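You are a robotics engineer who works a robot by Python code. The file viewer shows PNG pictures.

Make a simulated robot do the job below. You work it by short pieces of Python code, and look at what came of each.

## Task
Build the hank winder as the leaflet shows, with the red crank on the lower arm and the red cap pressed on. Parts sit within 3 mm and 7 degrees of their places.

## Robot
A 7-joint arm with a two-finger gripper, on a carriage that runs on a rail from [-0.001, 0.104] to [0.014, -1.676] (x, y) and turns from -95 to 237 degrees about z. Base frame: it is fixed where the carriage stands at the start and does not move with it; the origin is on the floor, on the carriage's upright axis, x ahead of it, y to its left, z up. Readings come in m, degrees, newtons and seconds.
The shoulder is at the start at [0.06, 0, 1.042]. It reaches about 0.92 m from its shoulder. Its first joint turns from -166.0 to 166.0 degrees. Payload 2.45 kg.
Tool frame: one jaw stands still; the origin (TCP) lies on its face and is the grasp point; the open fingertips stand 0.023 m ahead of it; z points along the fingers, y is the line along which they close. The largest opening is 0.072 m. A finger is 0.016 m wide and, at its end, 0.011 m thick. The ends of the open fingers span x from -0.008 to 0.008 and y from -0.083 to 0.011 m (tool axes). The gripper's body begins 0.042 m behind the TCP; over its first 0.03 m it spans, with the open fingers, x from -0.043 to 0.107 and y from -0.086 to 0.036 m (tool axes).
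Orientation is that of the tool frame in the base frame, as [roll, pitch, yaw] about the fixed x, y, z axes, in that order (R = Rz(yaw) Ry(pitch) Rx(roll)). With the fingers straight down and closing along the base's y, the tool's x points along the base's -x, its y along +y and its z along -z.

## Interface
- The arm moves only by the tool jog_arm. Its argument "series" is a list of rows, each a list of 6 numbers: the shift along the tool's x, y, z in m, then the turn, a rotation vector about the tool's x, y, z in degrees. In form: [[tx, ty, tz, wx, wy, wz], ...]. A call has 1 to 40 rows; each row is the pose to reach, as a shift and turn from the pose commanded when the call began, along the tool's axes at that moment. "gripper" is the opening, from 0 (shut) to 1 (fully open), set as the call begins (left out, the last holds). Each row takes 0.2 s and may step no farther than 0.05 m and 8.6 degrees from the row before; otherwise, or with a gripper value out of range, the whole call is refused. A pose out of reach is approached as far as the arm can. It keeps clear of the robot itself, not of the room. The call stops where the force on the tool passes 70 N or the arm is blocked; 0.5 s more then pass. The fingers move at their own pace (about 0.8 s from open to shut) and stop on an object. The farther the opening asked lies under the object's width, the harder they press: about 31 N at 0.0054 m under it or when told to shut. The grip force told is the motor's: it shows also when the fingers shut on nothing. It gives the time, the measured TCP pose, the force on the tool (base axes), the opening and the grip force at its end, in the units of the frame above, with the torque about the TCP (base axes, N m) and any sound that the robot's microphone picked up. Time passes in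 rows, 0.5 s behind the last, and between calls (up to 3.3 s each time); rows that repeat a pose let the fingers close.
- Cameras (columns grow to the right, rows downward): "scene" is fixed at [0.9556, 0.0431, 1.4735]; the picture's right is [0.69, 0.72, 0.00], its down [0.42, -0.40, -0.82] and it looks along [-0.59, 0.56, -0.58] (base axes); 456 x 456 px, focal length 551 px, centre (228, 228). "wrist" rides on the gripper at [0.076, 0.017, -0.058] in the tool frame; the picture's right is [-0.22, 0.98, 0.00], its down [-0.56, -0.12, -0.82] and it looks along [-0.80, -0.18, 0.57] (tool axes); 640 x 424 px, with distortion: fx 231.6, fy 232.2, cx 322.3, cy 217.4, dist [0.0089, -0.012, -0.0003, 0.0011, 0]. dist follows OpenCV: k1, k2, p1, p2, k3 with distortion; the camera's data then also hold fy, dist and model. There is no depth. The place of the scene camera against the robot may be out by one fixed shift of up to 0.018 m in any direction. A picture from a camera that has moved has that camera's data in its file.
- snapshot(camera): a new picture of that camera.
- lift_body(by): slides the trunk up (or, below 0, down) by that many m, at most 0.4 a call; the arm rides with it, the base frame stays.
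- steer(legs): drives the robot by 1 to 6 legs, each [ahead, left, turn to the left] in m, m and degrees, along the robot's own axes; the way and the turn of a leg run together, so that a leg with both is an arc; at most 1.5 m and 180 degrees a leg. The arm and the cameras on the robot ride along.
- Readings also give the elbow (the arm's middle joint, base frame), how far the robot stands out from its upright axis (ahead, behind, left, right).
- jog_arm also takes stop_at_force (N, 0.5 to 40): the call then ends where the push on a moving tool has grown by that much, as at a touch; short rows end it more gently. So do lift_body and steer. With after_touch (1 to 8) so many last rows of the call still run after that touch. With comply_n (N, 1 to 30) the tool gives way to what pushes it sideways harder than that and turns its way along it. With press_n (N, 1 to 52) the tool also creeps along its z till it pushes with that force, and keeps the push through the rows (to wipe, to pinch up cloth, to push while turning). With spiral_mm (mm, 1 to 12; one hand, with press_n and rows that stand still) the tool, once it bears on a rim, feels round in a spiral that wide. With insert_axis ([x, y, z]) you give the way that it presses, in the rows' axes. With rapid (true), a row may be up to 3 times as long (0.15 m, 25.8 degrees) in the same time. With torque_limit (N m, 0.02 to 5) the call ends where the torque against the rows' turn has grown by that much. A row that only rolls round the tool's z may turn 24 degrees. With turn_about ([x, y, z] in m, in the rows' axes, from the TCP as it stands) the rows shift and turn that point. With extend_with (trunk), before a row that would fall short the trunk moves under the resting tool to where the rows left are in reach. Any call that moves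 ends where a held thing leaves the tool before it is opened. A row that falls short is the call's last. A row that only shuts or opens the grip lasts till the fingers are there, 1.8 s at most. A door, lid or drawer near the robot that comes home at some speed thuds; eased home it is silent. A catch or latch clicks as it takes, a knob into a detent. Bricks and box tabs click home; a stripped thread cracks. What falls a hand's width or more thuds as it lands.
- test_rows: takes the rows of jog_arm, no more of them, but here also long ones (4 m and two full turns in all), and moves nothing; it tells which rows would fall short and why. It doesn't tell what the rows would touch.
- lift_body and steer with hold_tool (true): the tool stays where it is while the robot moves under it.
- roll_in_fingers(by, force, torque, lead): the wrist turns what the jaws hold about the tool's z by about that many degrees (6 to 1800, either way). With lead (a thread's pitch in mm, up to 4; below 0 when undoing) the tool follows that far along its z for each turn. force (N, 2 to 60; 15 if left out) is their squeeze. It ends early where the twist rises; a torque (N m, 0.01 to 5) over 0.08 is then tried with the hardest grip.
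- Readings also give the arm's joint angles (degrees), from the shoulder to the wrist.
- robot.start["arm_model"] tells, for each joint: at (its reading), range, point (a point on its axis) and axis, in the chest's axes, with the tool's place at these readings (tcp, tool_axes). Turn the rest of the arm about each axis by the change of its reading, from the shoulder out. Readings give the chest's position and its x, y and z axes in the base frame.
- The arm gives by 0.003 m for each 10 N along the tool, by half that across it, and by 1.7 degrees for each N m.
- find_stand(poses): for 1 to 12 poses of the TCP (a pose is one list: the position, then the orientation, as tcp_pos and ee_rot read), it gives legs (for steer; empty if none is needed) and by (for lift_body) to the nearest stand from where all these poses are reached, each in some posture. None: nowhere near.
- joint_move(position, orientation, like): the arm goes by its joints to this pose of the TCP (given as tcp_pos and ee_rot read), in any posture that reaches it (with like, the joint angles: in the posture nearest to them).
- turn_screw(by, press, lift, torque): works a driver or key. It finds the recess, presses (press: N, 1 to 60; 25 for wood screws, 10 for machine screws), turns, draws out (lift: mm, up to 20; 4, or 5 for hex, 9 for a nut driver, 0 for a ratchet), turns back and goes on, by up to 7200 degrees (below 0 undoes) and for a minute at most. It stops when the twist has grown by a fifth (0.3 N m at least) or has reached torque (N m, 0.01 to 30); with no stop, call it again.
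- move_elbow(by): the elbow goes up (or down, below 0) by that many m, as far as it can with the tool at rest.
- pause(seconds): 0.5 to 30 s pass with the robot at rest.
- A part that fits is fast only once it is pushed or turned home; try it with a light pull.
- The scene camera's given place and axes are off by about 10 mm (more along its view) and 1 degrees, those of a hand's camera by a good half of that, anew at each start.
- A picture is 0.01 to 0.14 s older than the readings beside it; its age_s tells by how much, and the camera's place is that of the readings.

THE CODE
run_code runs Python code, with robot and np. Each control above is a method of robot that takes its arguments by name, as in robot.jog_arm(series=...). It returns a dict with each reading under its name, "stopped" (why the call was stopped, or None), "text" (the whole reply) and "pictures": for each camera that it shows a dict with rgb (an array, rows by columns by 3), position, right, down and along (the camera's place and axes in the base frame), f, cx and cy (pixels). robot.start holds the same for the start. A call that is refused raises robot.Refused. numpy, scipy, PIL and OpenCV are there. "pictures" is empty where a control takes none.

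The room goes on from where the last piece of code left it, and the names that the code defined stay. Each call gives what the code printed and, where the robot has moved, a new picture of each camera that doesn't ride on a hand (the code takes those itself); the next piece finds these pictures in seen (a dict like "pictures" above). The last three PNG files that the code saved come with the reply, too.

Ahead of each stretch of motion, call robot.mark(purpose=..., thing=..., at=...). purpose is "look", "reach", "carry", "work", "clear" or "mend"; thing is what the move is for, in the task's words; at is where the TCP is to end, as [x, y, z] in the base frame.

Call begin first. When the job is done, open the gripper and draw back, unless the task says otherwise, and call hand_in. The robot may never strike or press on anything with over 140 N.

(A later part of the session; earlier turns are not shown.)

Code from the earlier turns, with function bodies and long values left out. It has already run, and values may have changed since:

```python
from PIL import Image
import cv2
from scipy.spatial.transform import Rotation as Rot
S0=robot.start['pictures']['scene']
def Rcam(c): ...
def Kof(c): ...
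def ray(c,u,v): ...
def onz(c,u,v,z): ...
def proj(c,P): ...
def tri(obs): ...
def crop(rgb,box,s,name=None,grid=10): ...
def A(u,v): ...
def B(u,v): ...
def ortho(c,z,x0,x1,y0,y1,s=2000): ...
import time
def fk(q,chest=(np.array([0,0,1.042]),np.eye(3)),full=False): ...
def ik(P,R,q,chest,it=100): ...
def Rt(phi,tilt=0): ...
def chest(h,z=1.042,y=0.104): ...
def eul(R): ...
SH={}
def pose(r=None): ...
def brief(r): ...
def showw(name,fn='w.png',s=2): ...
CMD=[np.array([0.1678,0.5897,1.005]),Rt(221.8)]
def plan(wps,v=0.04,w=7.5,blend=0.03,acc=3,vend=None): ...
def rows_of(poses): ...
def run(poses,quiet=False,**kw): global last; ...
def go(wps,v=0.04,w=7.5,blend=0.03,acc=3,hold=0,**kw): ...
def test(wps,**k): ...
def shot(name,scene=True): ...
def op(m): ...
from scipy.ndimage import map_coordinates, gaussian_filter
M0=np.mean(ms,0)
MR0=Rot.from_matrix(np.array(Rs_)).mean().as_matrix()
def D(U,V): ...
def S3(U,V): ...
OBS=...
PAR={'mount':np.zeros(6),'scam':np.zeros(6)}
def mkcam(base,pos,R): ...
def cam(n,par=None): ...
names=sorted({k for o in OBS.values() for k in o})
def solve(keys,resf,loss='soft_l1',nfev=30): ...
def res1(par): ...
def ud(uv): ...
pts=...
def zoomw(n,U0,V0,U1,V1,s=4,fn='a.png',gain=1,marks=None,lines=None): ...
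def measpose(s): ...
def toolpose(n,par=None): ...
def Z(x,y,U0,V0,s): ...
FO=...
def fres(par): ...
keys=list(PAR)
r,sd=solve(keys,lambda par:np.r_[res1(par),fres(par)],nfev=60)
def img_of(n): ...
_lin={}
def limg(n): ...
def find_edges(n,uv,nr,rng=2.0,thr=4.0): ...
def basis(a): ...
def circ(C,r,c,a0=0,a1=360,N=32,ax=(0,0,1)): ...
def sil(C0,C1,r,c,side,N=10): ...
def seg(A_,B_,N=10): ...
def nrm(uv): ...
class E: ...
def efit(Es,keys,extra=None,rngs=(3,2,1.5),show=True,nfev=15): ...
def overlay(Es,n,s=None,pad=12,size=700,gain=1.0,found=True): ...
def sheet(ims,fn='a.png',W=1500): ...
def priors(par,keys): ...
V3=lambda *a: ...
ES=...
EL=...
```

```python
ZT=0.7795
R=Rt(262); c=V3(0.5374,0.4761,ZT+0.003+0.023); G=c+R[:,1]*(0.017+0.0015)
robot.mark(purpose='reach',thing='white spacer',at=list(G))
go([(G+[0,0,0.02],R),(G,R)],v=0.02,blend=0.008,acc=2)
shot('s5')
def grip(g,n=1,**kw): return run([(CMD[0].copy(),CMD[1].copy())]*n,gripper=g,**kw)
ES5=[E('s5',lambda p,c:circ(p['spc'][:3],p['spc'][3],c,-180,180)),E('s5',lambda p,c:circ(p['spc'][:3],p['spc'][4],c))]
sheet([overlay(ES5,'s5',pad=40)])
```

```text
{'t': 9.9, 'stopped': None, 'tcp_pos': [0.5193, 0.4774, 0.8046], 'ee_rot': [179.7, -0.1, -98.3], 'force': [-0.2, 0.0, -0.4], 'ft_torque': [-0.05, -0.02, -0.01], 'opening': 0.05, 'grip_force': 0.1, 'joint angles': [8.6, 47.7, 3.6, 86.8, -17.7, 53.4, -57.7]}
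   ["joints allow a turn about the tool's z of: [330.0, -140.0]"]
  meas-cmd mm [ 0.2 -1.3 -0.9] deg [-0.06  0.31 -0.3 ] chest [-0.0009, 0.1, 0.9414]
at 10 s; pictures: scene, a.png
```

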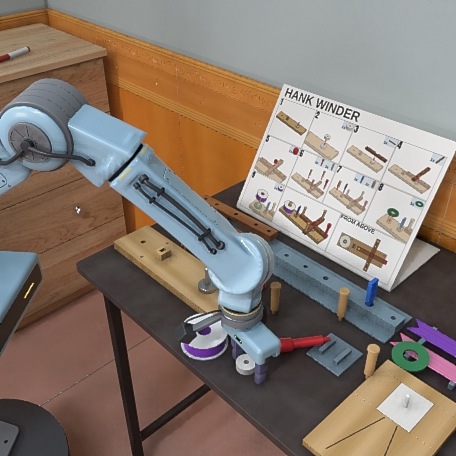

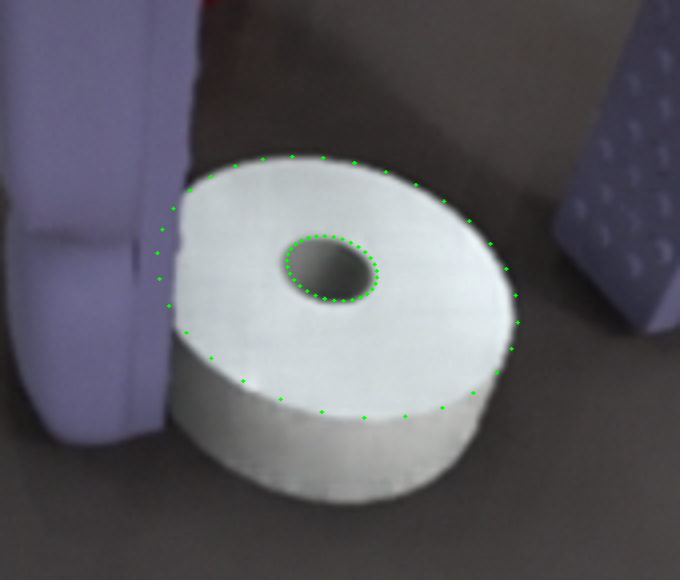

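```python
grip(0.0,2); shot('s6')
R=Rt(180); H=V3(0.361,0.5463+0.0165,0.881)
robot.mark(purpose='carry',thing='white spacer',at=[0.361,0.5628,0.832])
go([(CMD[0]+[-0.005,0,0.07],Rt(255)),(H+[0.01,0,0.008],Rt(184)),(H,R)],blend=0.04)
shot('s7'); showw('s7','a.png')
```

```text
{'t': 10.9, 'stopped': None, 'tcp_pos': [0.5193, 0.4774, 0.8047], 'ee_rot': [179.9, -0.1, -97.8], 'force': [0.0, 0.1, -0.4], 'ft_torque': [-0.02, -0.01, -0.03], 'opening': 0.0305, 'grip_force': 31.5, 'joint angles': [8.7, 47.7, 3.7, 86.8, -17.8, 53.4, -58.1]}
   ['mean force: [-0.28, -0.27, -0.06]', "joints allow a turn about the tool's z of: [330.0, -140.0]"]
  meas-cmd mm [ 0.2 -1.3 -0.8] deg [-0.09  0.11  0.2 ] chest [-0.0008, 0.1, 0.9414]
{'t': 14.2, 'stopped': None, 'tcp_pos': [0.361, 0.5624, 0.8809], 'ee_rot': [180.0, 0.1, -179.8], 'force': [0.2, -0.3, 0.2], 'ft_torque': [0.06, -0.01, -0.02], 'opening': 0.0305, 'grip_force': 30.6, 'joint angles': [-23.3, 35.9, -17.6, 97.8, -1.3, 56.5, 26.3]}
   ["joints allow a turn about the tool's z of: [250.0, -240.0]"]
  meas-cmd mm [ 0.  -0.4 -0.1] deg [ 0.  -0.1  0.2] chest [-0.0009, 0.1, 0.9414]
at 14 s; pictures: scene, a.png
```

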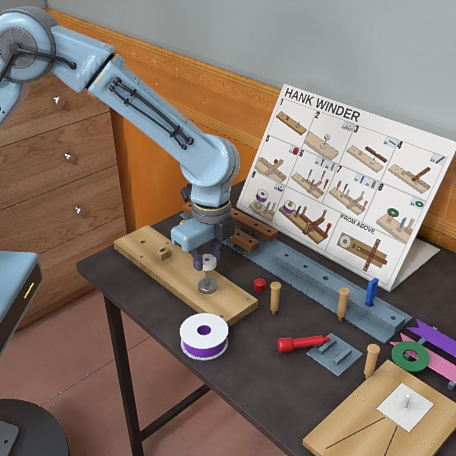

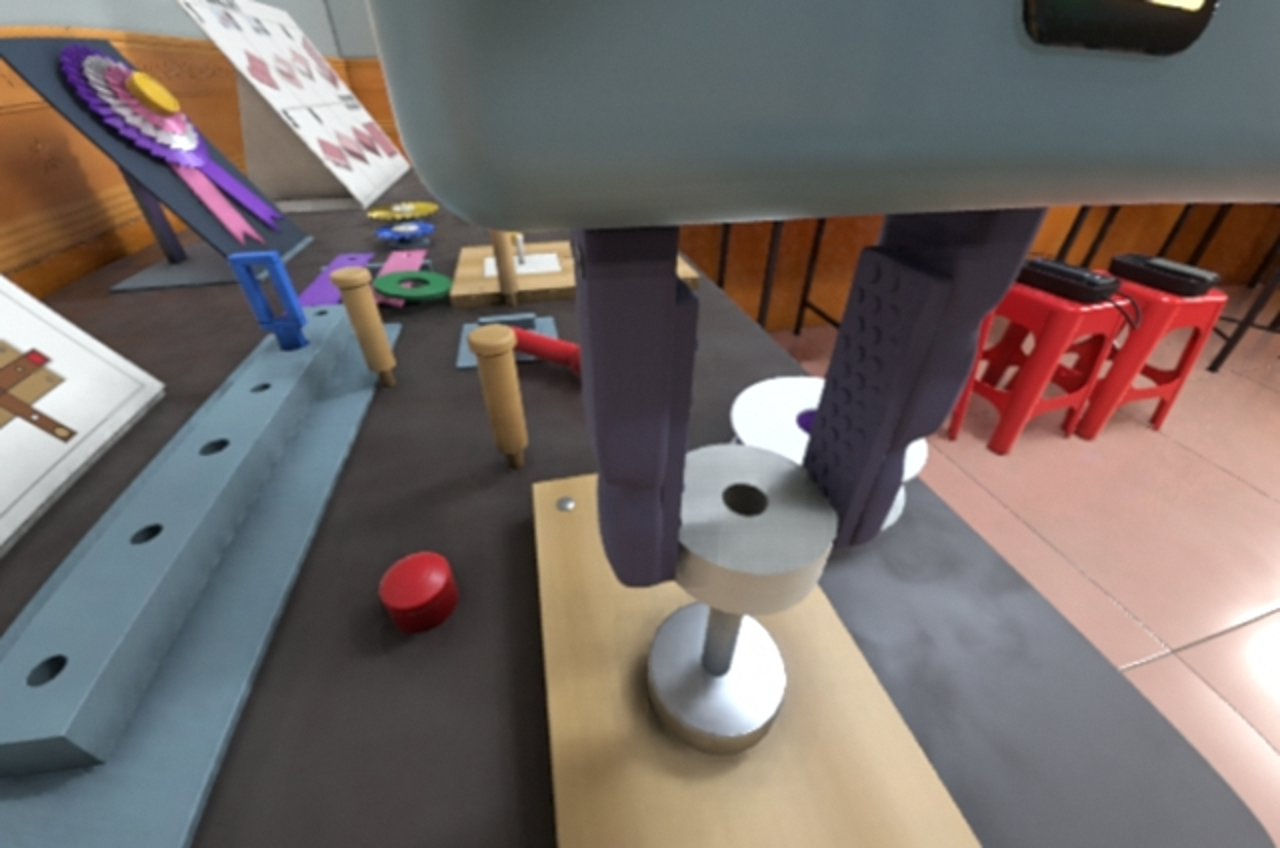

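```python
for n in ['s5','s7']: PAR['d_'+n]=np.zeros(6)
OBS['s7']=dict(R1=D(47,670),R2=D(146,534),SCb=D(565,504),bc=D(532,483),p1t=D(492,336),p2t=D(351,273),b2a=D(450,294))
# flange: x,y,ztop,r ; pin: radius, top
PAR['fl']=V3(0.3612,0.5463,0.805,0.02); PAR['pin']=V3(0.004,0.847); PAR['zb']=V3(0.7975)
fx=lambda p,z:V3(p['fl'][0],p['fl'][1],z)
EF=[]
for n in ['s7','s3','s2','s1','scene']:
    EF+=[E(n,lambda p,c:circ(p['fl'][:3],p['fl'][3],c,90,150,10)),E(n,lambda p,c:circ(p['fl'][:3],p['fl'][3],c,210,270,10))]
    if n in('s7','s3','s2'): EF+=[E(n,lambda p,c:circ(p['fl'][:3],p['fl'][3],c,-80,80),sig=1,rng=2)]
    for sd_ in (1,-1):
        EF+=[E(n,lambda p,c,sd_=sd_,n=n:sil(fx(p,0.808),fx(p,0.82 if n=='s7' else 0.84),p['pin'][0],c,sd_),rng=2)]
efit(EF,['fl','pin'],extra=lambda p:(p['pin'][1]-0.847)/0.001,rngs=(4,2,1.5))
PAR['hs']=V3(0,-0.0165,0.0143,0.017,0.0043,0.026)
EH=[E('tool:s7',lambda p,c:circ(p['hs'][:3],p['hs'][3],c,-50,50)),E('tool:s7',lambda p,c:circ(p['hs'][:3],p['hs'][3],c,150,215)),E('tool:s7',lambda p,c:circ(p['hs'][:3],p['hs'][4],c)),E('tool:s7',lambda p,c:circ(V3(*p['hs'][:2],p['hs'][5]),p['hs'][3],c,-55,55))]
efit(EH,['hs'],extra=lambda p:(p['hs'][3]-0.017)/0.0001,rngs=(5,3,2))
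sheet([overlay(EF,n,size=400) for n in ['s7','s3','s2','scene']]+[overlay(EH,'tool:s7',size=500)])
```

```text
px rms {'s7': 0.44, 's1': 0.35, 's3': 0.32, 's2': 0.32, 'scene': 0.64}
fl [361.67 546.77 804.89  18.07] +- [0.08 0.05 0.25 0.08]
pin [  3.95 847.  ] +- [0.07 1.  ]
px rms {'tool:s7': 0.37}
hs [ -0.62 -14.96  13.76  17.     4.4   25.91] +- [0.39 0.25 0.45 0.1  0.07 0.59]
at 14 s; pictures: a.png
```

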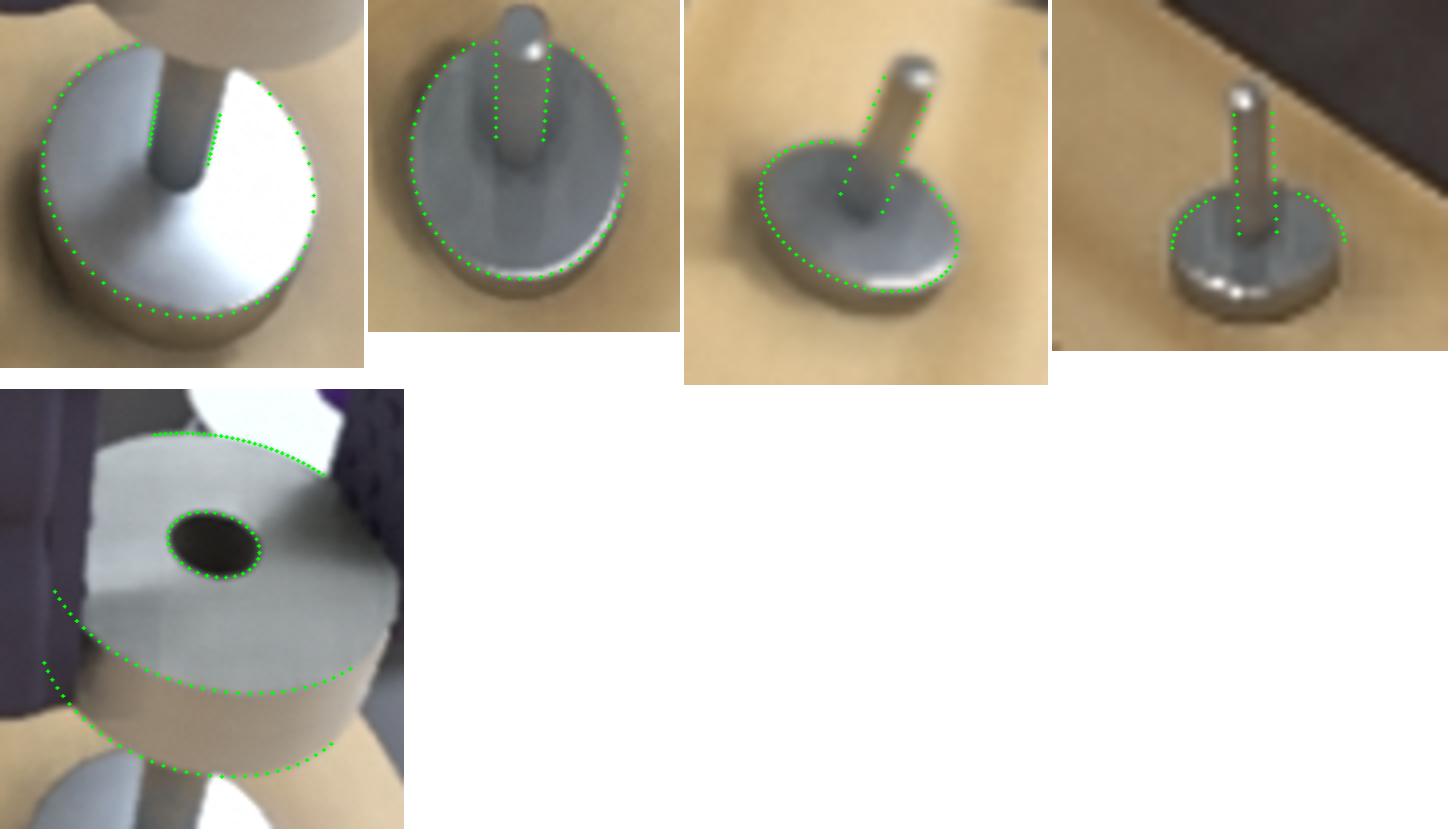

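```python
ES+=[E('s5',lambda p,c:circ(p['spc'][:3],p['spc'][3],c,-30,40)),E('s5',lambda p,c:circ(p['spc'][:3],p['spc'][3],c,110,215)),E('s5',lambda p,c:circ(p['spc'][:3],p['spc'][4],c))]
EL=[e for e in EL if e.n in('s3','s1','scene')][:6]
def ptres(par):
    return np.concatenate([((proj(cam(n,par),[par[k] for k in o])-np.array(list(o.values())))/0.5).ravel() for n,o in OBS.items()])
GK=['mount','scam','fing']+[k for k in PAR if k.startswith('d_')]+names+['spc','spl','fl','pin']
t0=time.time()
efit(ES+EL+EF,GK,extra=lambda p:np.r_[ptres(p),fres(p),(p['pin'][1]-0.847)/0.001,(p['spl'][5]-0.7795)/0.001],rngs=(2,1.5),nfev=12)
print(time.time()-t0)
efit(EH,['hs'],extra=lambda p:(p['hs'][3]-0.017)/0.0001,rngs=(2,))
P7,R7=toolpose('s7'); print('held bottom',P7+R7@V3(*PAR['hs'][:2],0.026),'pin',PAR['fl'])
```

```text
px rms {'s7': 0.52, 'start': 0.13, 's1': 0.28, 's5': 0.16, 's4': 0.13, 's3': 0.23, 's2': 0.24, 'scene': 0.23}
mount [-18.09   3.51   6.14   3.9    4.38   1.59] +- [0.43 0.44 0.68 1.51 1.87 1.81]
scam [13.59 -2.81 10.24 -0.98  9.06 12.01] +- [3.41 2.88 4.04 4.54 3.08 2.28]
fing [ 7.6   0.88 23.   -0.  ] +- [0.13 0.25 0.4  0.19]
d_s1 [-0.9   0.01  0.05  0.08  1.46  1.84] +- [0.73 0.44 0.44 1.55 1.76 1.48]
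d_s2 [ 0.27  0.22  0.23  1.63 -0.57  0.18] +- [0.5  0.46 0.45 2.03 1.66 1.49]
d_s3 [ 0.35  0.09 -0.32 -1.98 -1.16 -6.36] +- [0.38 0.36 0.39 1.95 1.79 1.59]
d_s4 [-0.48 -0.05  0.24  0.99  0.07  0.76] +- [0.44 0.35 0.36 1.9  1.75 1.54]
d_start [ 0.01  0.18 -0.05  0.16  0.29  1.69] +- [0.47 0.51 0.49 1.67 1.83 1.94]
d_s5 [ 0.35 -0.08  0.16  0.28  0.21 -0.01] +- [0.46 0.37 0.38 2.07 2.05 2.09]
d_s7 [-0.05 -0.46 -0.42 -0.85  0.45 -1.49] +- [0.35 0.57 0.43 1.97 1.86 1.97]
L1 [128.71 699.17 806.8 ] +- [0.73 1.11 2.  ]
L2 [164.58 699.75 807.07] +- [0.75 1.01 1.8 ]
L3 [224.5  699.84 799.05] +- [0.69 0.79 1.11]
L4 [284.58 699.77 807.56] +- [0.68 0.82 1.1 ]
L5 [320.59 699.94 807.16] +- [0.72 1.01 1.05]
R1 [398.97 726.39 801.13] +- [0.67 0.84 0.98]
R2 [448.91 727.18 800.89] +- [0.73 0.86 0.99]
SCa [195.63 577.8  797.82] +- [0.73 0.61 1.55]
SCb [435.39 579.99 797.42] +- [0.6  0.51 0.84]
SCc [435.98 513.96 797.67] +- [0.57 0.48 0.86]
U1 [129.45 744.77 806.84] +- [0.76 1.34 1.99]
U2 [165.45 747.23 806.6 ] +- [0.78 1.21 1.78]
U3 [225.2  750.   806.79] +- [0.73 0.93 1.16]
U4 [285.33 752.91 807.44] +- [0.74 0.92 1.17]
U5 [321.66 757.05 805.68] +- [0.78 0.94 1.08]
b2a [692.65 648.66 790.84] +- [1.16 0.98 1.11]
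bc [450.35 591.58 796.71] +- [0.6  0.58 0.85]
lbl [175.44 798.59 784.62] +- [0.86 1.35 1.4 ]
p1t [484.02 600.61 848.31] +- [0.62 0.53 0.81]
p2t [576.28 675.68 848.92] +- [1.08 0.87 1.01]
p3t [687.86 601.13 849.17] +- [1.12 1.   1.  ]
plc [654.23 569.94 780.68] +- [1.07 0.96 1.17]
sp [537.39 476.26 791.07] +- [0.7  0.5  0.97]
spool [448.5  461.98 808.  ] +- [0.83 0.47 1.1 ]
spc [537.33 476.07 791.23  16.98   4.35 779.37] +- [0.64 0.46 0.86 0.1  0.05 0.87]
spl [448.77 462.29 808.07  41.09  12.28 779.5 ] +- [0.61 0.4  0.85 0.15 0.09 1.  ]
fl [361.15 546.58 806.16  17.82] +- [0.53 0.39 0.84 0.09]
pin [  3.89 847.  ] +- [0.07 1.  ]
11.960139036178589
px rms {'tool:s7': 0.38}
hs [ -0.98 -15.25  14.19  17.     4.4   26.35] +- [0.39 0.25 0.45 0.1  0.07 0.59]
held bottom [0.3624 0.5468 0.854 ] pin [0.3611 0.5466 0.8062 0.0178]
at 14 s; pictures: none, as the robot has not moved
```

```python
H2=CMD[0]+[-0.001,-0.0002,0]
go([(V3(H2[0],H2[1],0.875),None),(V3(H2[0],H2[1],0.8305),None)],v=0.005,blend=0.002,acc=1,stop_at_force=8)
shot('s8'); showw('s8','a.png')
```

```text
RESYNC
{'t': 17.2, 'stopped': "stopped in row 11: the force on the tool changed by as much as was asked; the commanded pose now lies on the row's line, as far along as the tool got", 'tcp_pos': [0.3603, 0.5621, 0.8333], 'ee_rot': [-179.9, 0.1, -179.8], 'force': [-0.1, -0.5, 0.1], 'ft_torque': [-0.05, -0.03, 0.04], 'opening': 0.0305, 'grip_force': 30.9, 'joint angles': [-22.5, 39.9, -16.2, 99.9, 2.5, 49.3, 27.2]}
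   ["joints allow a turn about the tool's z of: [250.0, -250.0]", "stopped in row 11: the force on the tool changed by as much as was asked; the commanded pose now lies on the row's line, as far along as the tool got"]
  meas-cmd mm [0. 0. 0.] deg [0. 0. 0.] chest [-0.0009, 0.1, 0.9413]
at 17 s; pictures: scene, a.png
```

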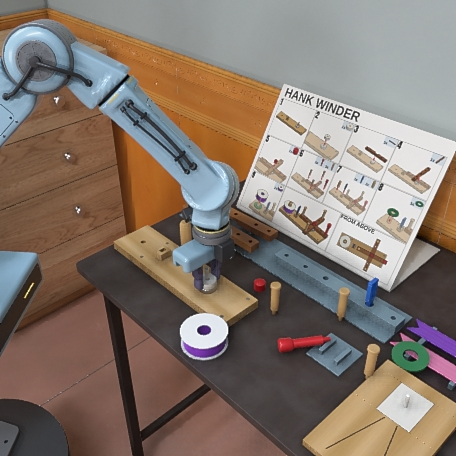

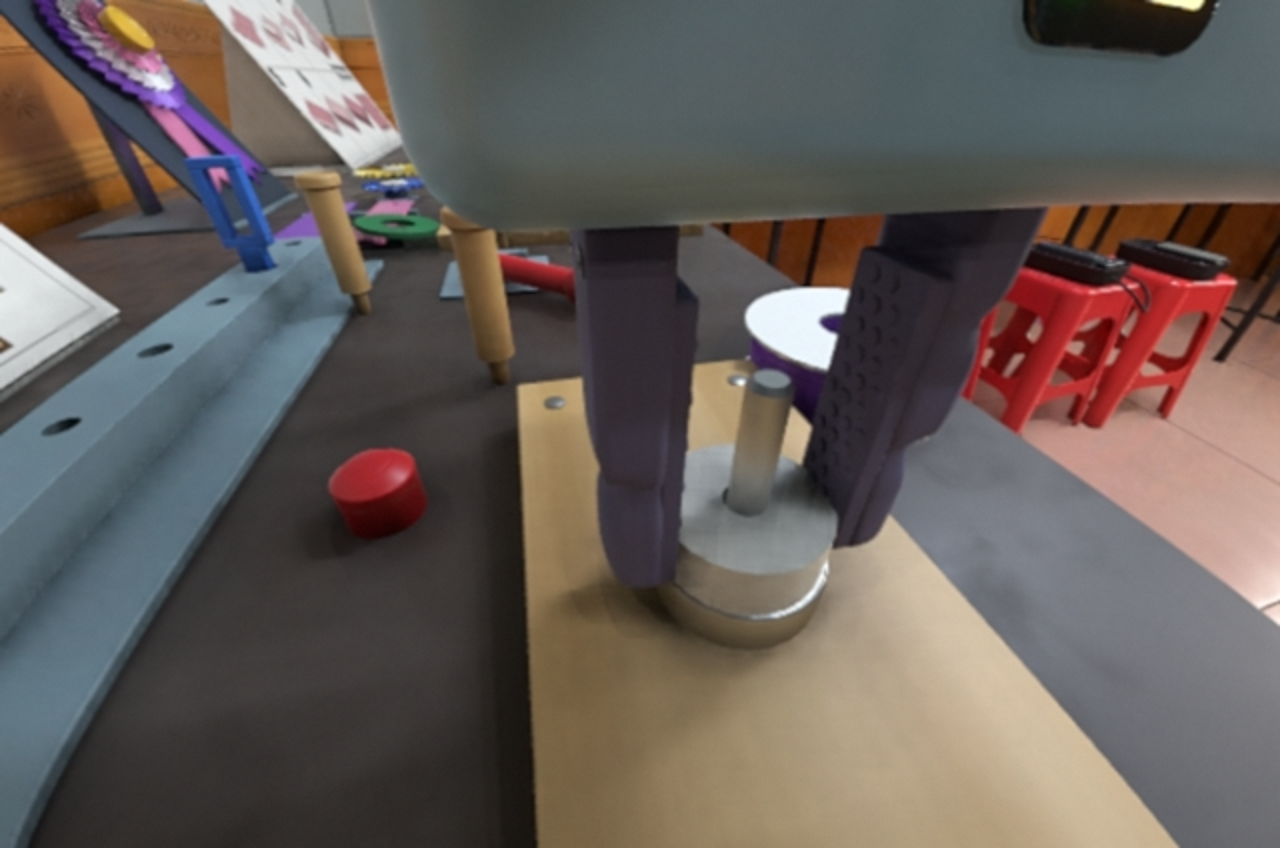

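```python
CMD[0]=V3(0.360,0.5626,0.833); CMD[1]=Rt(180)
# arm params: x,y,ztop,yaw ; common dims: half length, half width, thickness, hole r, inner d, outer d
PAR['la']=V3(0.2245,0.6997,0.807,0.003); PAR['ua']=V3(0.2252,0.750,0.807,0.06); PAR['ad']=V3(0.11,0.012,0.016,0.0043,0.06,0.096)
def AP(a,x,y,z=0):
    c,s=np.cos(a[3]),np.sin(a[3]); return V3(a[0]+c*x-s*y,a[1]+s*x+c*y,a[2]+z)
def hole(k,i):
    def f(p,c):
        d=p['ad']; x=[-d[5],-d[4],0,d[4],d[5]][i]; z=-d[2]/2 if (i==2 and k.startswith('la')) else 0
        return circ(AP(p[k],x,0,z),d[3],c,N=20)
    return f
def edge(k,x0,x1,sy,bot=0,N=14): return lambda p,c:seg(AP(p[k],x0,sy*p['ad'][1],-bot*p['ad'][2]),AP(p[k],x1,sy*p['ad'][1],-bot*p['ad'][2]),N)
def endedge(k,sx,bot=0): return lambda p,c:seg(AP(p[k],sx*p['ad'][0],-0.009,-bot*p['ad'][2]),AP(p[k],sx*p['ad'][0],0.009,-bot*p['ad'][2]),8)
EA=[]
for n,lo,up in [('s1',[0,1,2,3],[0,1,2,3,4]),('s2',[0,1,2,3],[0,1,2,3,4]),('s3',[2,3,4],[2,3,4]),('scene',range(5),range(5))]:
    EA+=[E(n,hole('la',i),rng=1.5) for i in lo]+[E(n,hole('ua',i),rng=1.5) for i in up]
for n in ['s1','s2']:
    EA+=[E(n,edge(k,-0.1,-0.02,1)) for k in('la','ua')]+[E(n,edge(k,-0.1,-0.02,-1,1)) for k in('la','ua')]+[E(n,edge(k,-0.1,-0.02,-1,0),rng=2) for k in('la','ua')]
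EA+=[E('s3',edge(k,0.02,0.1,1)) for k in('la','ua')]+[E('s3',edge('la',0.0,0.1,-1,1)),E('s3',edge('la',0.02,0.1,-1,0),rng=2),E('s3',edge('ua',0.02,0.1,-1,0),rng=2),E('s3',endedge('la',1)),E('s3',endedge('ua',1))]
efit(EA,['la','ua','ad'])
print('spindle top',tri([(cam('s2'),*D(668,637)),(cam('s1'),*D(661,727)),(cam('scene'),*A(596,259))]))
sheet([overlay(EA,n,size=700) for n in ['s2','s3','scene']])
```

```text
px rms {'s3': 0.22, 'scene': 0.2, 's1': 0.18, 's2': 0.17}
la [224.66 700.29 806.63   7.16] +- [0.08 0.15 0.19 1.13]
ua [225.39 750.41 806.93  56.27] +- [0.09 0.18 0.18 1.3 ]
ad [109.97  13.1   15.13   4.34  59.95  95.94] +- [0.21 0.06 0.17 0.04 0.1  0.1 ]
spindle top (array([0.2217, 0.6092, 0.8493]), [0.0005, 0.0003, 0.0004])
at 17 s; pictures: a.png
```

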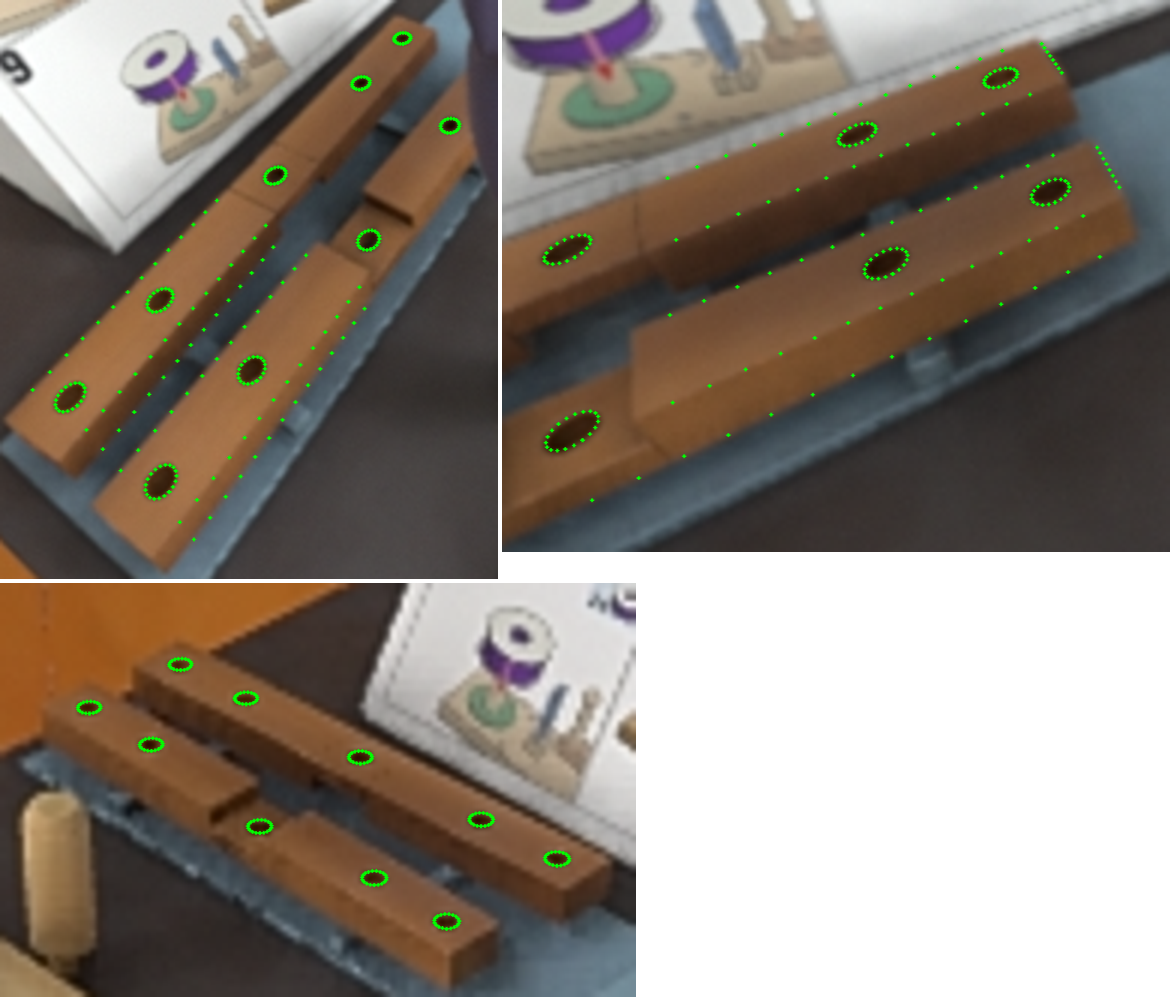

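```python
def release_go(g,wps,**kw):
    k={a:kw.pop(a) for a in ('v','w','blend','acc') if a in kw}
    return run([(CMD[0].copy(),CMD[1].copy())]+plan(wps,**k),gripper=g,**kw)
R=Rt(180.4); G=V3(0.2247,0.7003,0.8152)+R[:,1]*(0.013+0.0015)
robot.mark(purpose='reach',thing='lower arm',at=list(G))
C=CMD[0].copy()
release_go(op(0.04),[(C+[0,0.003,0.012],None),(C+[0,0.004,0.065],None),(G+[0,0,0.075],R),(G+[0,0,0.03],R)],blend=0.02)
shot('s9'); showw('s9','a.png')
```

```text
{'t': 20.0, 'stopped': None, 'tcp_pos': [0.2251, 0.716, 0.845], 'ee_rot': [-179.9, 0.1, -179.8], 'force': [0.7, 0.4, 0.1], 'ft_torque': [-0.02, 0.01, -0.01], 'opening': 0.0397, 'grip_force': 0.1, 'joint angles': [-40.1, 47.8, -16.1, 80.4, -2.3, 63.1, 44.9]}
   ["joints allow a turn about the tool's z of: [210.0, -250.0]"]
  meas-cmd mm [ 0.5  1.2 -0.2] deg [-0.1 -0.1 -0.2] chest [-0.0008, 0.1001, 0.9414]
at 20 s; pictures: scene, a.png
```

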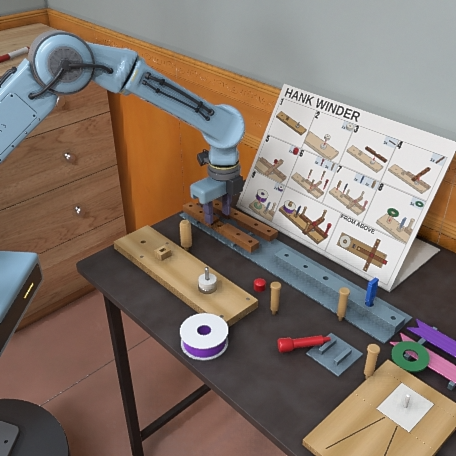

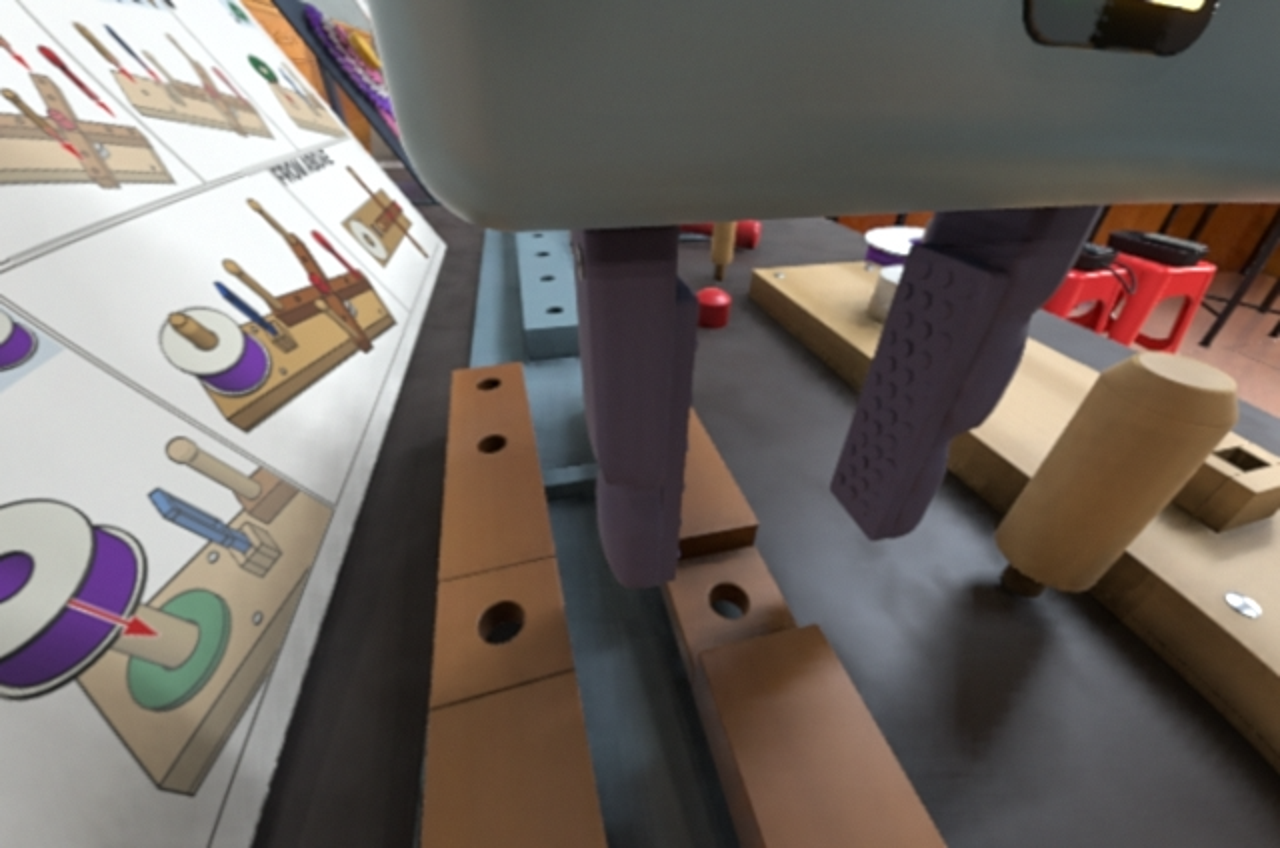

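```python
PAR['d_s9']=np.zeros(6); PAR['nw']=V3(0.0135)
def cross(k,sx,z=0): return lambda p,c:seg(AP(p[k],sx*p['nw'][0],-0.010,-z*p['ad'][2]),AP(p[k],sx*p['nw'][0],0.010,-z*p['ad'][2]),10)
E9=[E('s9',hole('ua',i)) for i in (2,3,4)]+[E('s9',hole('la',2))]+[E('s9',edge('ua',-0.04,0.1,sy)) for sy in (1,-1)]+[E('s9',endedge('ua',1)),E('s9',edge('la',-0.042,-0.017,-1)),E('s9',edge('la',0.017,0.06,-1)),E('s9',cross('la',1)),E('s9',cross('la',-1),rng=2)]
OBS['s9']=dict(R1=D(554,310),R2=D(547,279),SCa=D(1243,605),SCb=D(780,275))
efit(E9,['d_s9'],rngs=(5,3))
GK=['mount','scam','fing']+[k for k in PAR if k.startswith('d_')]+names+['spc','spl','fl','pin','la','ua','ad','nw']
GE=ES+EL+EF+EA+E9
for n in OBS:
    for k in list(OBS[n]):
        if k[0] in 'LU' and len(k)==2: del OBS[n][k]
names=sorted({k for o in OBS.values() for k in o})
GK=['mount','scam','fing']+[k for k in PAR if k.startswith('d_')]+names+['spc','spl','fl','pin','la','ua','ad','nw']
gex=lambda p:np.r_[ptres(p),fres(p),(p['pin'][1]-0.847)/0.001,(p['spl'][5]-0.7795)/0.001]
efit(GE,GK,extra=gex,rngs=(2,1.5),nfev=12)
sheet([overlay(E9,'s9',size=900)])
P9,R9=toolpose('s9'); print('cmd',CMD[0],'est',P9,'lower centre in tool',R9.T@(PAR['la'][:3]-P9))
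```

```text
px rms {'s9': 0.49}
d_s9 [-0.26 -1.06  0.18  3.11 -0.44 -1.8 ] +- [0.09 0.13 0.1  2.48 1.3  0.94]
px rms {'s7': 0.52, 's9': 0.36, 'start': 0.13, 's1': 0.23, 's5': 0.16, 's4': 0.13, 's3': 0.22, 's2': 0.21, 'scene': 0.2}
mount [-18.28   3.45   6.32   4.15   4.56   2.26] +- [0.38 0.39 0.64 1.34 1.45 1.68]
scam [13.78 -3.5   9.85 -0.67  9.33 11.17] +- [2.36 2.46 3.57 3.77 2.17 1.9 ]
fing [ 7.57  0.81 23.   -0.  ] +- [0.12 0.23 0.4  0.19]
d_s1 [-1.1   0.08  0.08  0.65  1.19  2.32] +- [0.65 0.43 0.41 1.53 1.64 1.3 ]
d_s2 [ 0.29  0.36  0.23  1.89 -0.55  0.67] +- [0.44 0.46 0.39 1.9  1.54 1.31]
d_s3 [ 0.44  0.32 -0.33 -2.67 -0.61 -6.96] +- [0.36 0.35 0.31 1.79 1.48 1.38]
d_s4 [-0.43 -0.12  0.14  0.01 -0.67 -0.04] +- [0.42 0.36 0.33 1.69 1.83 1.45]
d_start [-0.02  0.24 -0.03  0.52  0.42  1.62] +- [0.46 0.53 0.48 1.66 1.77 1.85]
d_s5 [ 0.44 -0.24  0.08  0.26  0.23 -0.06] +- [0.45 0.39 0.35 2.06 2.05 2.09]
d_s7 [ 0.08 -0.23 -0.53 -1.13  0.38 -1.35] +- [0.33 0.42 0.4  1.98 1.8  1.75]
d_s9 [-0.21 -0.4   0.16  0.11 -0.73 -0.04] +- [0.38 0.47 0.36 1.86 1.58 1.36]
R1 [399.52 726.71 800.52] +- [0.57 0.58 0.81]
R2 [449.39 727.3  800.3 ] +- [0.63 0.63 0.84]
SCa [196.02 578.05 796.83] +- [0.56 0.53 0.83]
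SCb [435.75 579.99 797.06] +- [0.53 0.44 0.75]
SCc [436.26 514.07 797.33] +- [0.52 0.43 0.79]
b2a [693.12 648.59 790.5 ] +- [1.02 0.86 0.96]
bc [450.74 591.68 796.3 ] +- [0.53 0.51 0.77]
lbl [175.77 799.3  783.94] +- [0.73 1.21 1.16]
p1t [484.38 600.69 847.93] +- [0.55 0.46 0.74]
p2t [576.69 675.69 848.53] +- [0.98 0.75 0.9 ]
p3t [688.27 601.02 848.89] +- [0.97 0.91 0.89]
plc [654.6  569.79 780.42] +- [0.96 0.88 1.05]
sp [537.63 476.25 790.79] +- [0.63 0.45 0.88]
spool [448.72 462.05 807.7 ] +- [0.79 0.43 1.04]
spc [537.57 476.05 790.95  16.98   4.35 779.06] +- [0.56 0.41 0.76 0.09 0.05 0.76]
spl [448.99 462.36 807.78  41.12  12.29 779.5 ] +- [0.56 0.36 0.77 0.15 0.09 1.  ]
fl [361.33 546.72 806.08  17.8 ] +- [0.47 0.33 0.76 0.08]
pin [  3.88 847.  ] +- [0.07 1.  ]
la [224.99 700.54 806.37   7.42] +- [0.49 0.46 0.73 1.8 ]
ua [225.76 750.86 806.42  57.57] +- [0.51 0.51 0.76 1.86]
ad [110.1   13.03  15.29   4.46  60.04  96.05] +- [0.26 0.05 0.16 0.03 0.14 0.18]
nw [13.51] +- [0.07]
cmd [0.2246 0.7148 0.8452] est [0.2249 0.7162 0.8449] lower centre in tool [-0.     -0.0157  0.0386]
at 20 s; pictures: a.png
```

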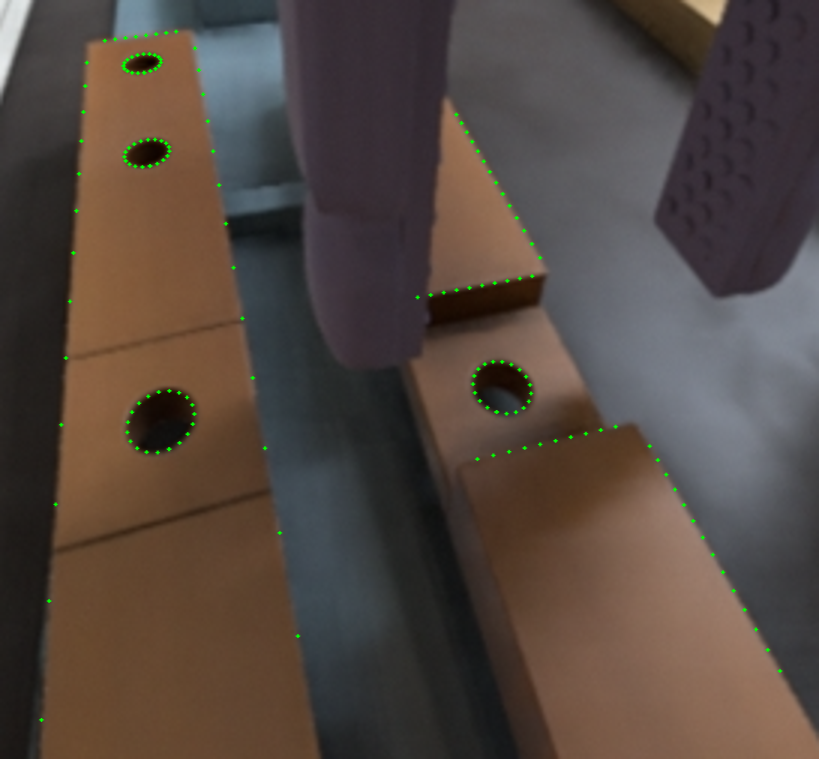

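```python
G=CMD[0]+[0,-0.0016,-0.0305]
go([(G+[0,0,0.018],None),(G,None)],v=0.015,blend=0.005,acc=2)
grip(0.0,2); shot('s10')
PAR['hl']=V3(0,-0.0113,0.008,0.0)
def TP(a,x,y,z=0):
    c,s=np.cos(a[3]),np.sin(a[3]); return V3(a[0]+c*x-s*y,a[1]+s*x+c*y,a[2]+z)
showw('s10','a.png')
```

```text
{'t': 21.3, 'stopped': None, 'tcp_pos': [0.2243, 0.7131, 0.8152], 'ee_rot': [-179.9, 0.1, -179.8], 'force': [-0.5, 1.4, -0.1], 'ft_torque': [-0.02, 0.01, 0.01], 'opening': 0.0397, 'grip_force': 0.1, 'joint angles': [-39.7, 49.8, -15.5, 82.2, -0.2, 58.5, 45.6]}
   ["joints allow a turn about the tool's z of: [210.0, -250.0]"]
  meas-cmd mm [-0.3 -0.1  0.5] deg [-0.1 -0.1 -0.2] chest [-0.0008, 0.1001, 0.9413]
{'t': 22.3, 'stopped': None, 'tcp_pos': [0.2239, 0.7137, 0.8158], 'ee_rot': [179.9, 0.0, -179.6], 'force': [0.1, -0.2, 0.2], 'ft_torque': [0.02, 0.0, 0.02], 'opening': 0.0253, 'grip_force': 31.0, 'joint angles': [-39.7, 49.8, -15.4, 82.2, -0.3, 58.5, 45.4]}
   ['mean force: [0.26, 0.12, 0.12]', "joints allow a turn about the tool's z of: [210.0, -250.0]"]
  meas-cmd mm [-0.7  0.5  1.1] deg [0.1 0.  0. ] chest [-0.0008, 0.1, 0.9414]
at 22 s; pictures: scene, a.png
```

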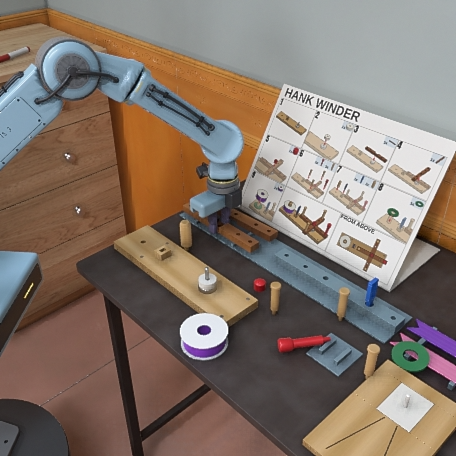

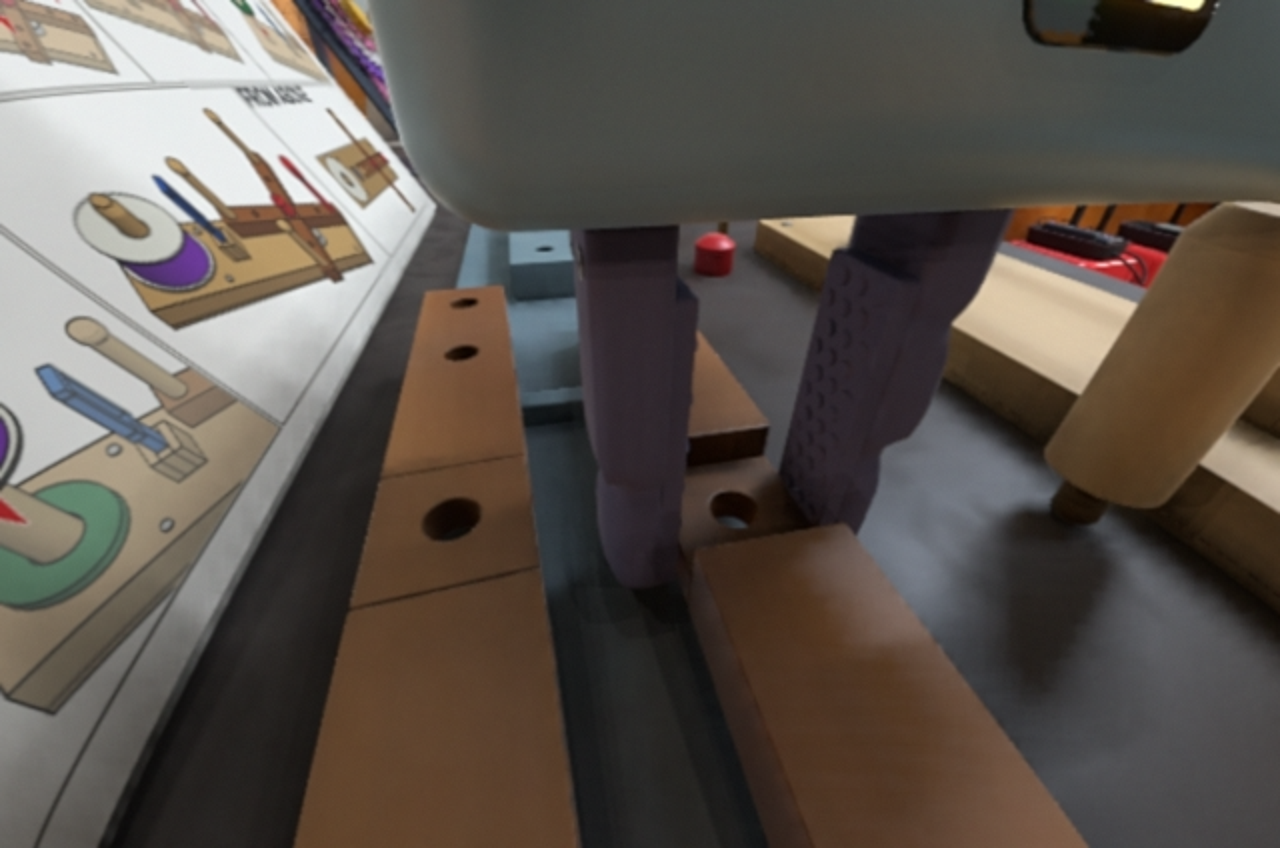

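```python
robot.mark(purpose='carry',thing='lower arm',at=[0.361,0.5597,0.842])
C=CMD[0].copy(); H=V3(0.361,0.5597,0.878)
go([(C+[0,0,0.083],None),(H+[0,0,0.018],None),(H,None)],blend=0.025,v=0.035)
shot('s11'); showw('s11','a.png')
```

```text
{'t': 25.0, 'stopped': None, 'tcp_pos': [0.3603, 0.5595, 0.8785], 'ee_rot': [179.9, 0.0, -179.6], 'force': [-0.9, 0.6, -1.0], 'ft_torque': [0.0, -0.01, 0.0], 'opening': 0.0253, 'grip_force': 31.0, 'joint angles': [-22.5, 35.8, -16.6, 98.4, -1.7, 55.7, 26.6]}
   ["joints allow a turn about the tool's z of: [250.0, -240.0]"]
  meas-cmd mm [-0.7 -0.2  0.5] deg [0.1 0.  0. ] chest [-0.0009, 0.1, 0.9414]
at 25 s; pictures: scene, a.png
```

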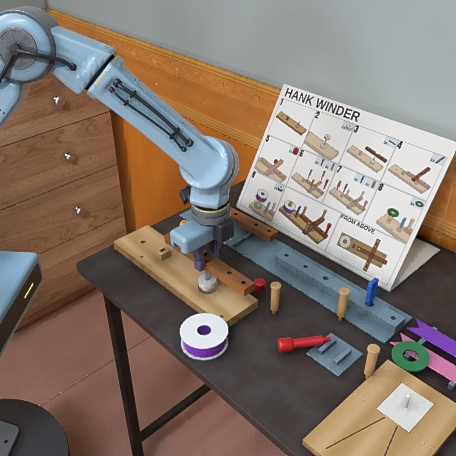

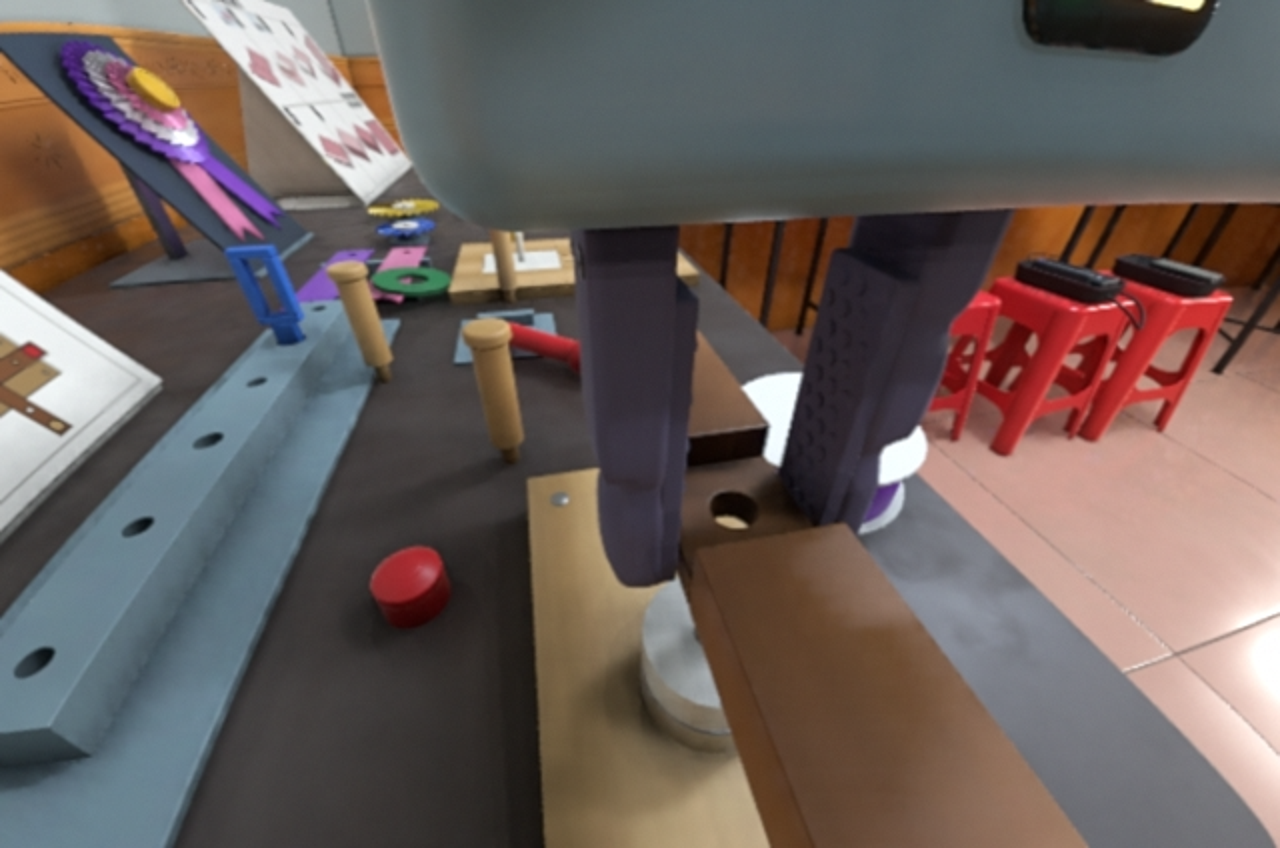

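```python
RF=np.diag([-1.,1,-1])
def OP(a,xyz,R0=RF): return a[:3]+np.array(xyz,float)@(Rot.from_rotvec(a[3:6]).as_matrix()@R0).T
def ocirc(k,xyz,r,a0=0,a1=360,N=24,R0=RF):
    return lambda p,c:circ(OP(p[k],xyz,R0),r,c,a0,a1,N,ax=Rot.from_rotvec(p[k][3:6]).as_matrix()@R0[:,2])
def oseg(k,a,b,N=12,R0=RF): return lambda p,c:seg(OP(p[k],a,R0),OP(p[k],b,R0),N)
PAR['hl']=V3(0,-0.0127,0.008,0,0,0)
n='tool:s11'
EH=[E(n,ocirc('hl',(0,0,-0.008),0.00445),thr=2),E(n,oseg('hl',(-0.04,-0.013,0),(-0.016,-0.013,0))),E(n,oseg('hl',(0.016,-0.013,0),(0.06,-0.013,0))),E(n,oseg('hl',(-0.0135,-0.011,0),(-0.0135,0.011,0))),
    E(n,oseg('hl',(0.0135,-0.011,0),(0.0135,0.005,0))),E(n,oseg('hl',(0.0135,-0.011,-0.008),(0.0135,0.005,-0.008)),thr=2),E(n,oseg('hl',(-0.04,0.013,-0.016),(-0.012,0.013,-0.016)))]
efit(EH,['hl'],extra=lambda p:p['hl'][3:]/0.01,rngs=(4,2))
PAR['d_s11']=np.zeros(6)
OBS['s11']=dict(R1=D(34,662),R2=D(138,526),SCb=D(560,498),bc=D(527,478),p1t=D(488,330),p2t=D(347,268),b2a=D(448,291))
E11=[E('s11',lambda p,c:circ(fx(p,p['fl'][2]+0.012),0.017,c,-170,-80)),E('s11',lambda p,c:circ(fx(p,0.7968),0.018,c,-60,10))]
efit(E11,['d_s11'],extra=ptres,rngs=(3,2))
P,R=toolpose('s11'); print('hole bottom',P+R@OP(PAR['hl'],(0,0,-0.016)),'pin',PAR['fl'],'est-cmd',P-CMD[0])
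sheet([overlay(EH,n,size=700,gain=2),overlay(E11,'s11',size=500)])
```

```text
px rms {'tool:s11': 0.44}
hl [ -0.2  -12.95   7.55  -0.9   -0.71   5.87] +- [0.11 0.11 0.12 7.25 2.83 2.36]
px rms {'s11': 0.75}
d_s11 [ 0.34  0.1  -1.33  0.3  -1.52  0.26] +- [0.2  0.17 0.37 1.7  1.87 1.07]
hole bottom [0.3616 0.5468 0.8532] pin [0.3613 0.5467 0.8061 0.0178] est-cmd [ 0.0003  0.     -0.0012]
at 25 s; pictures: a.png
```

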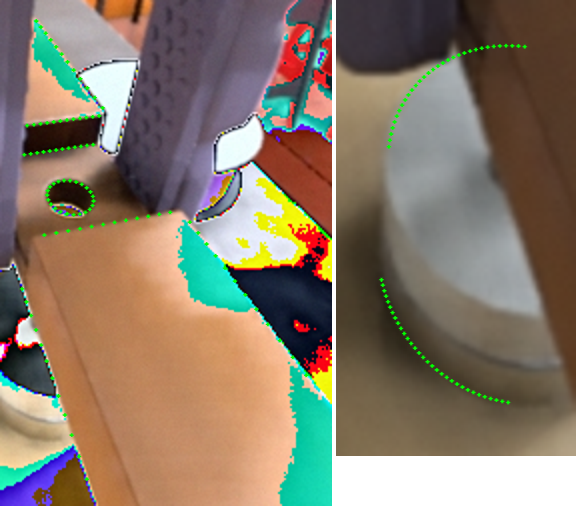

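```python
H2=CMD[0]+[-0.0002,0,0]; R_=CMD[1].copy()
go([(V3(H2[0],H2[1],0.8405),None)],v=0.005,acc=1,stop_at_force=7)
CMD[0][:2]=H2[:2]; CMD[1]=R_
shot('s12'); showw('s12','a.png')
```

```text
{'t': 26.8, 'stopped': None, 'tcp_pos': [0.3613, 0.5604, 0.8429], 'ee_rot': [179.9, 0.0, -179.6], 'force': [-0.3, 0.7, 6.1], 'ft_torque': [-0.09, 0.01, 0.01], 'opening': 0.0253, 'grip_force': 30.5, 'joint angles': [-21.8, 38.8, -15.6, 99.8, 1.0, 50.5, 27.2]}
   ["joints allow a turn about the tool's z of: [250.0, -240.0]"]
  meas-cmd mm [0.5 0.7 2.4] deg [0.1 0.  0. ] chest [-0.0009, 0.1, 0.9415]
at 27 s; pictures: scene, a.png
```

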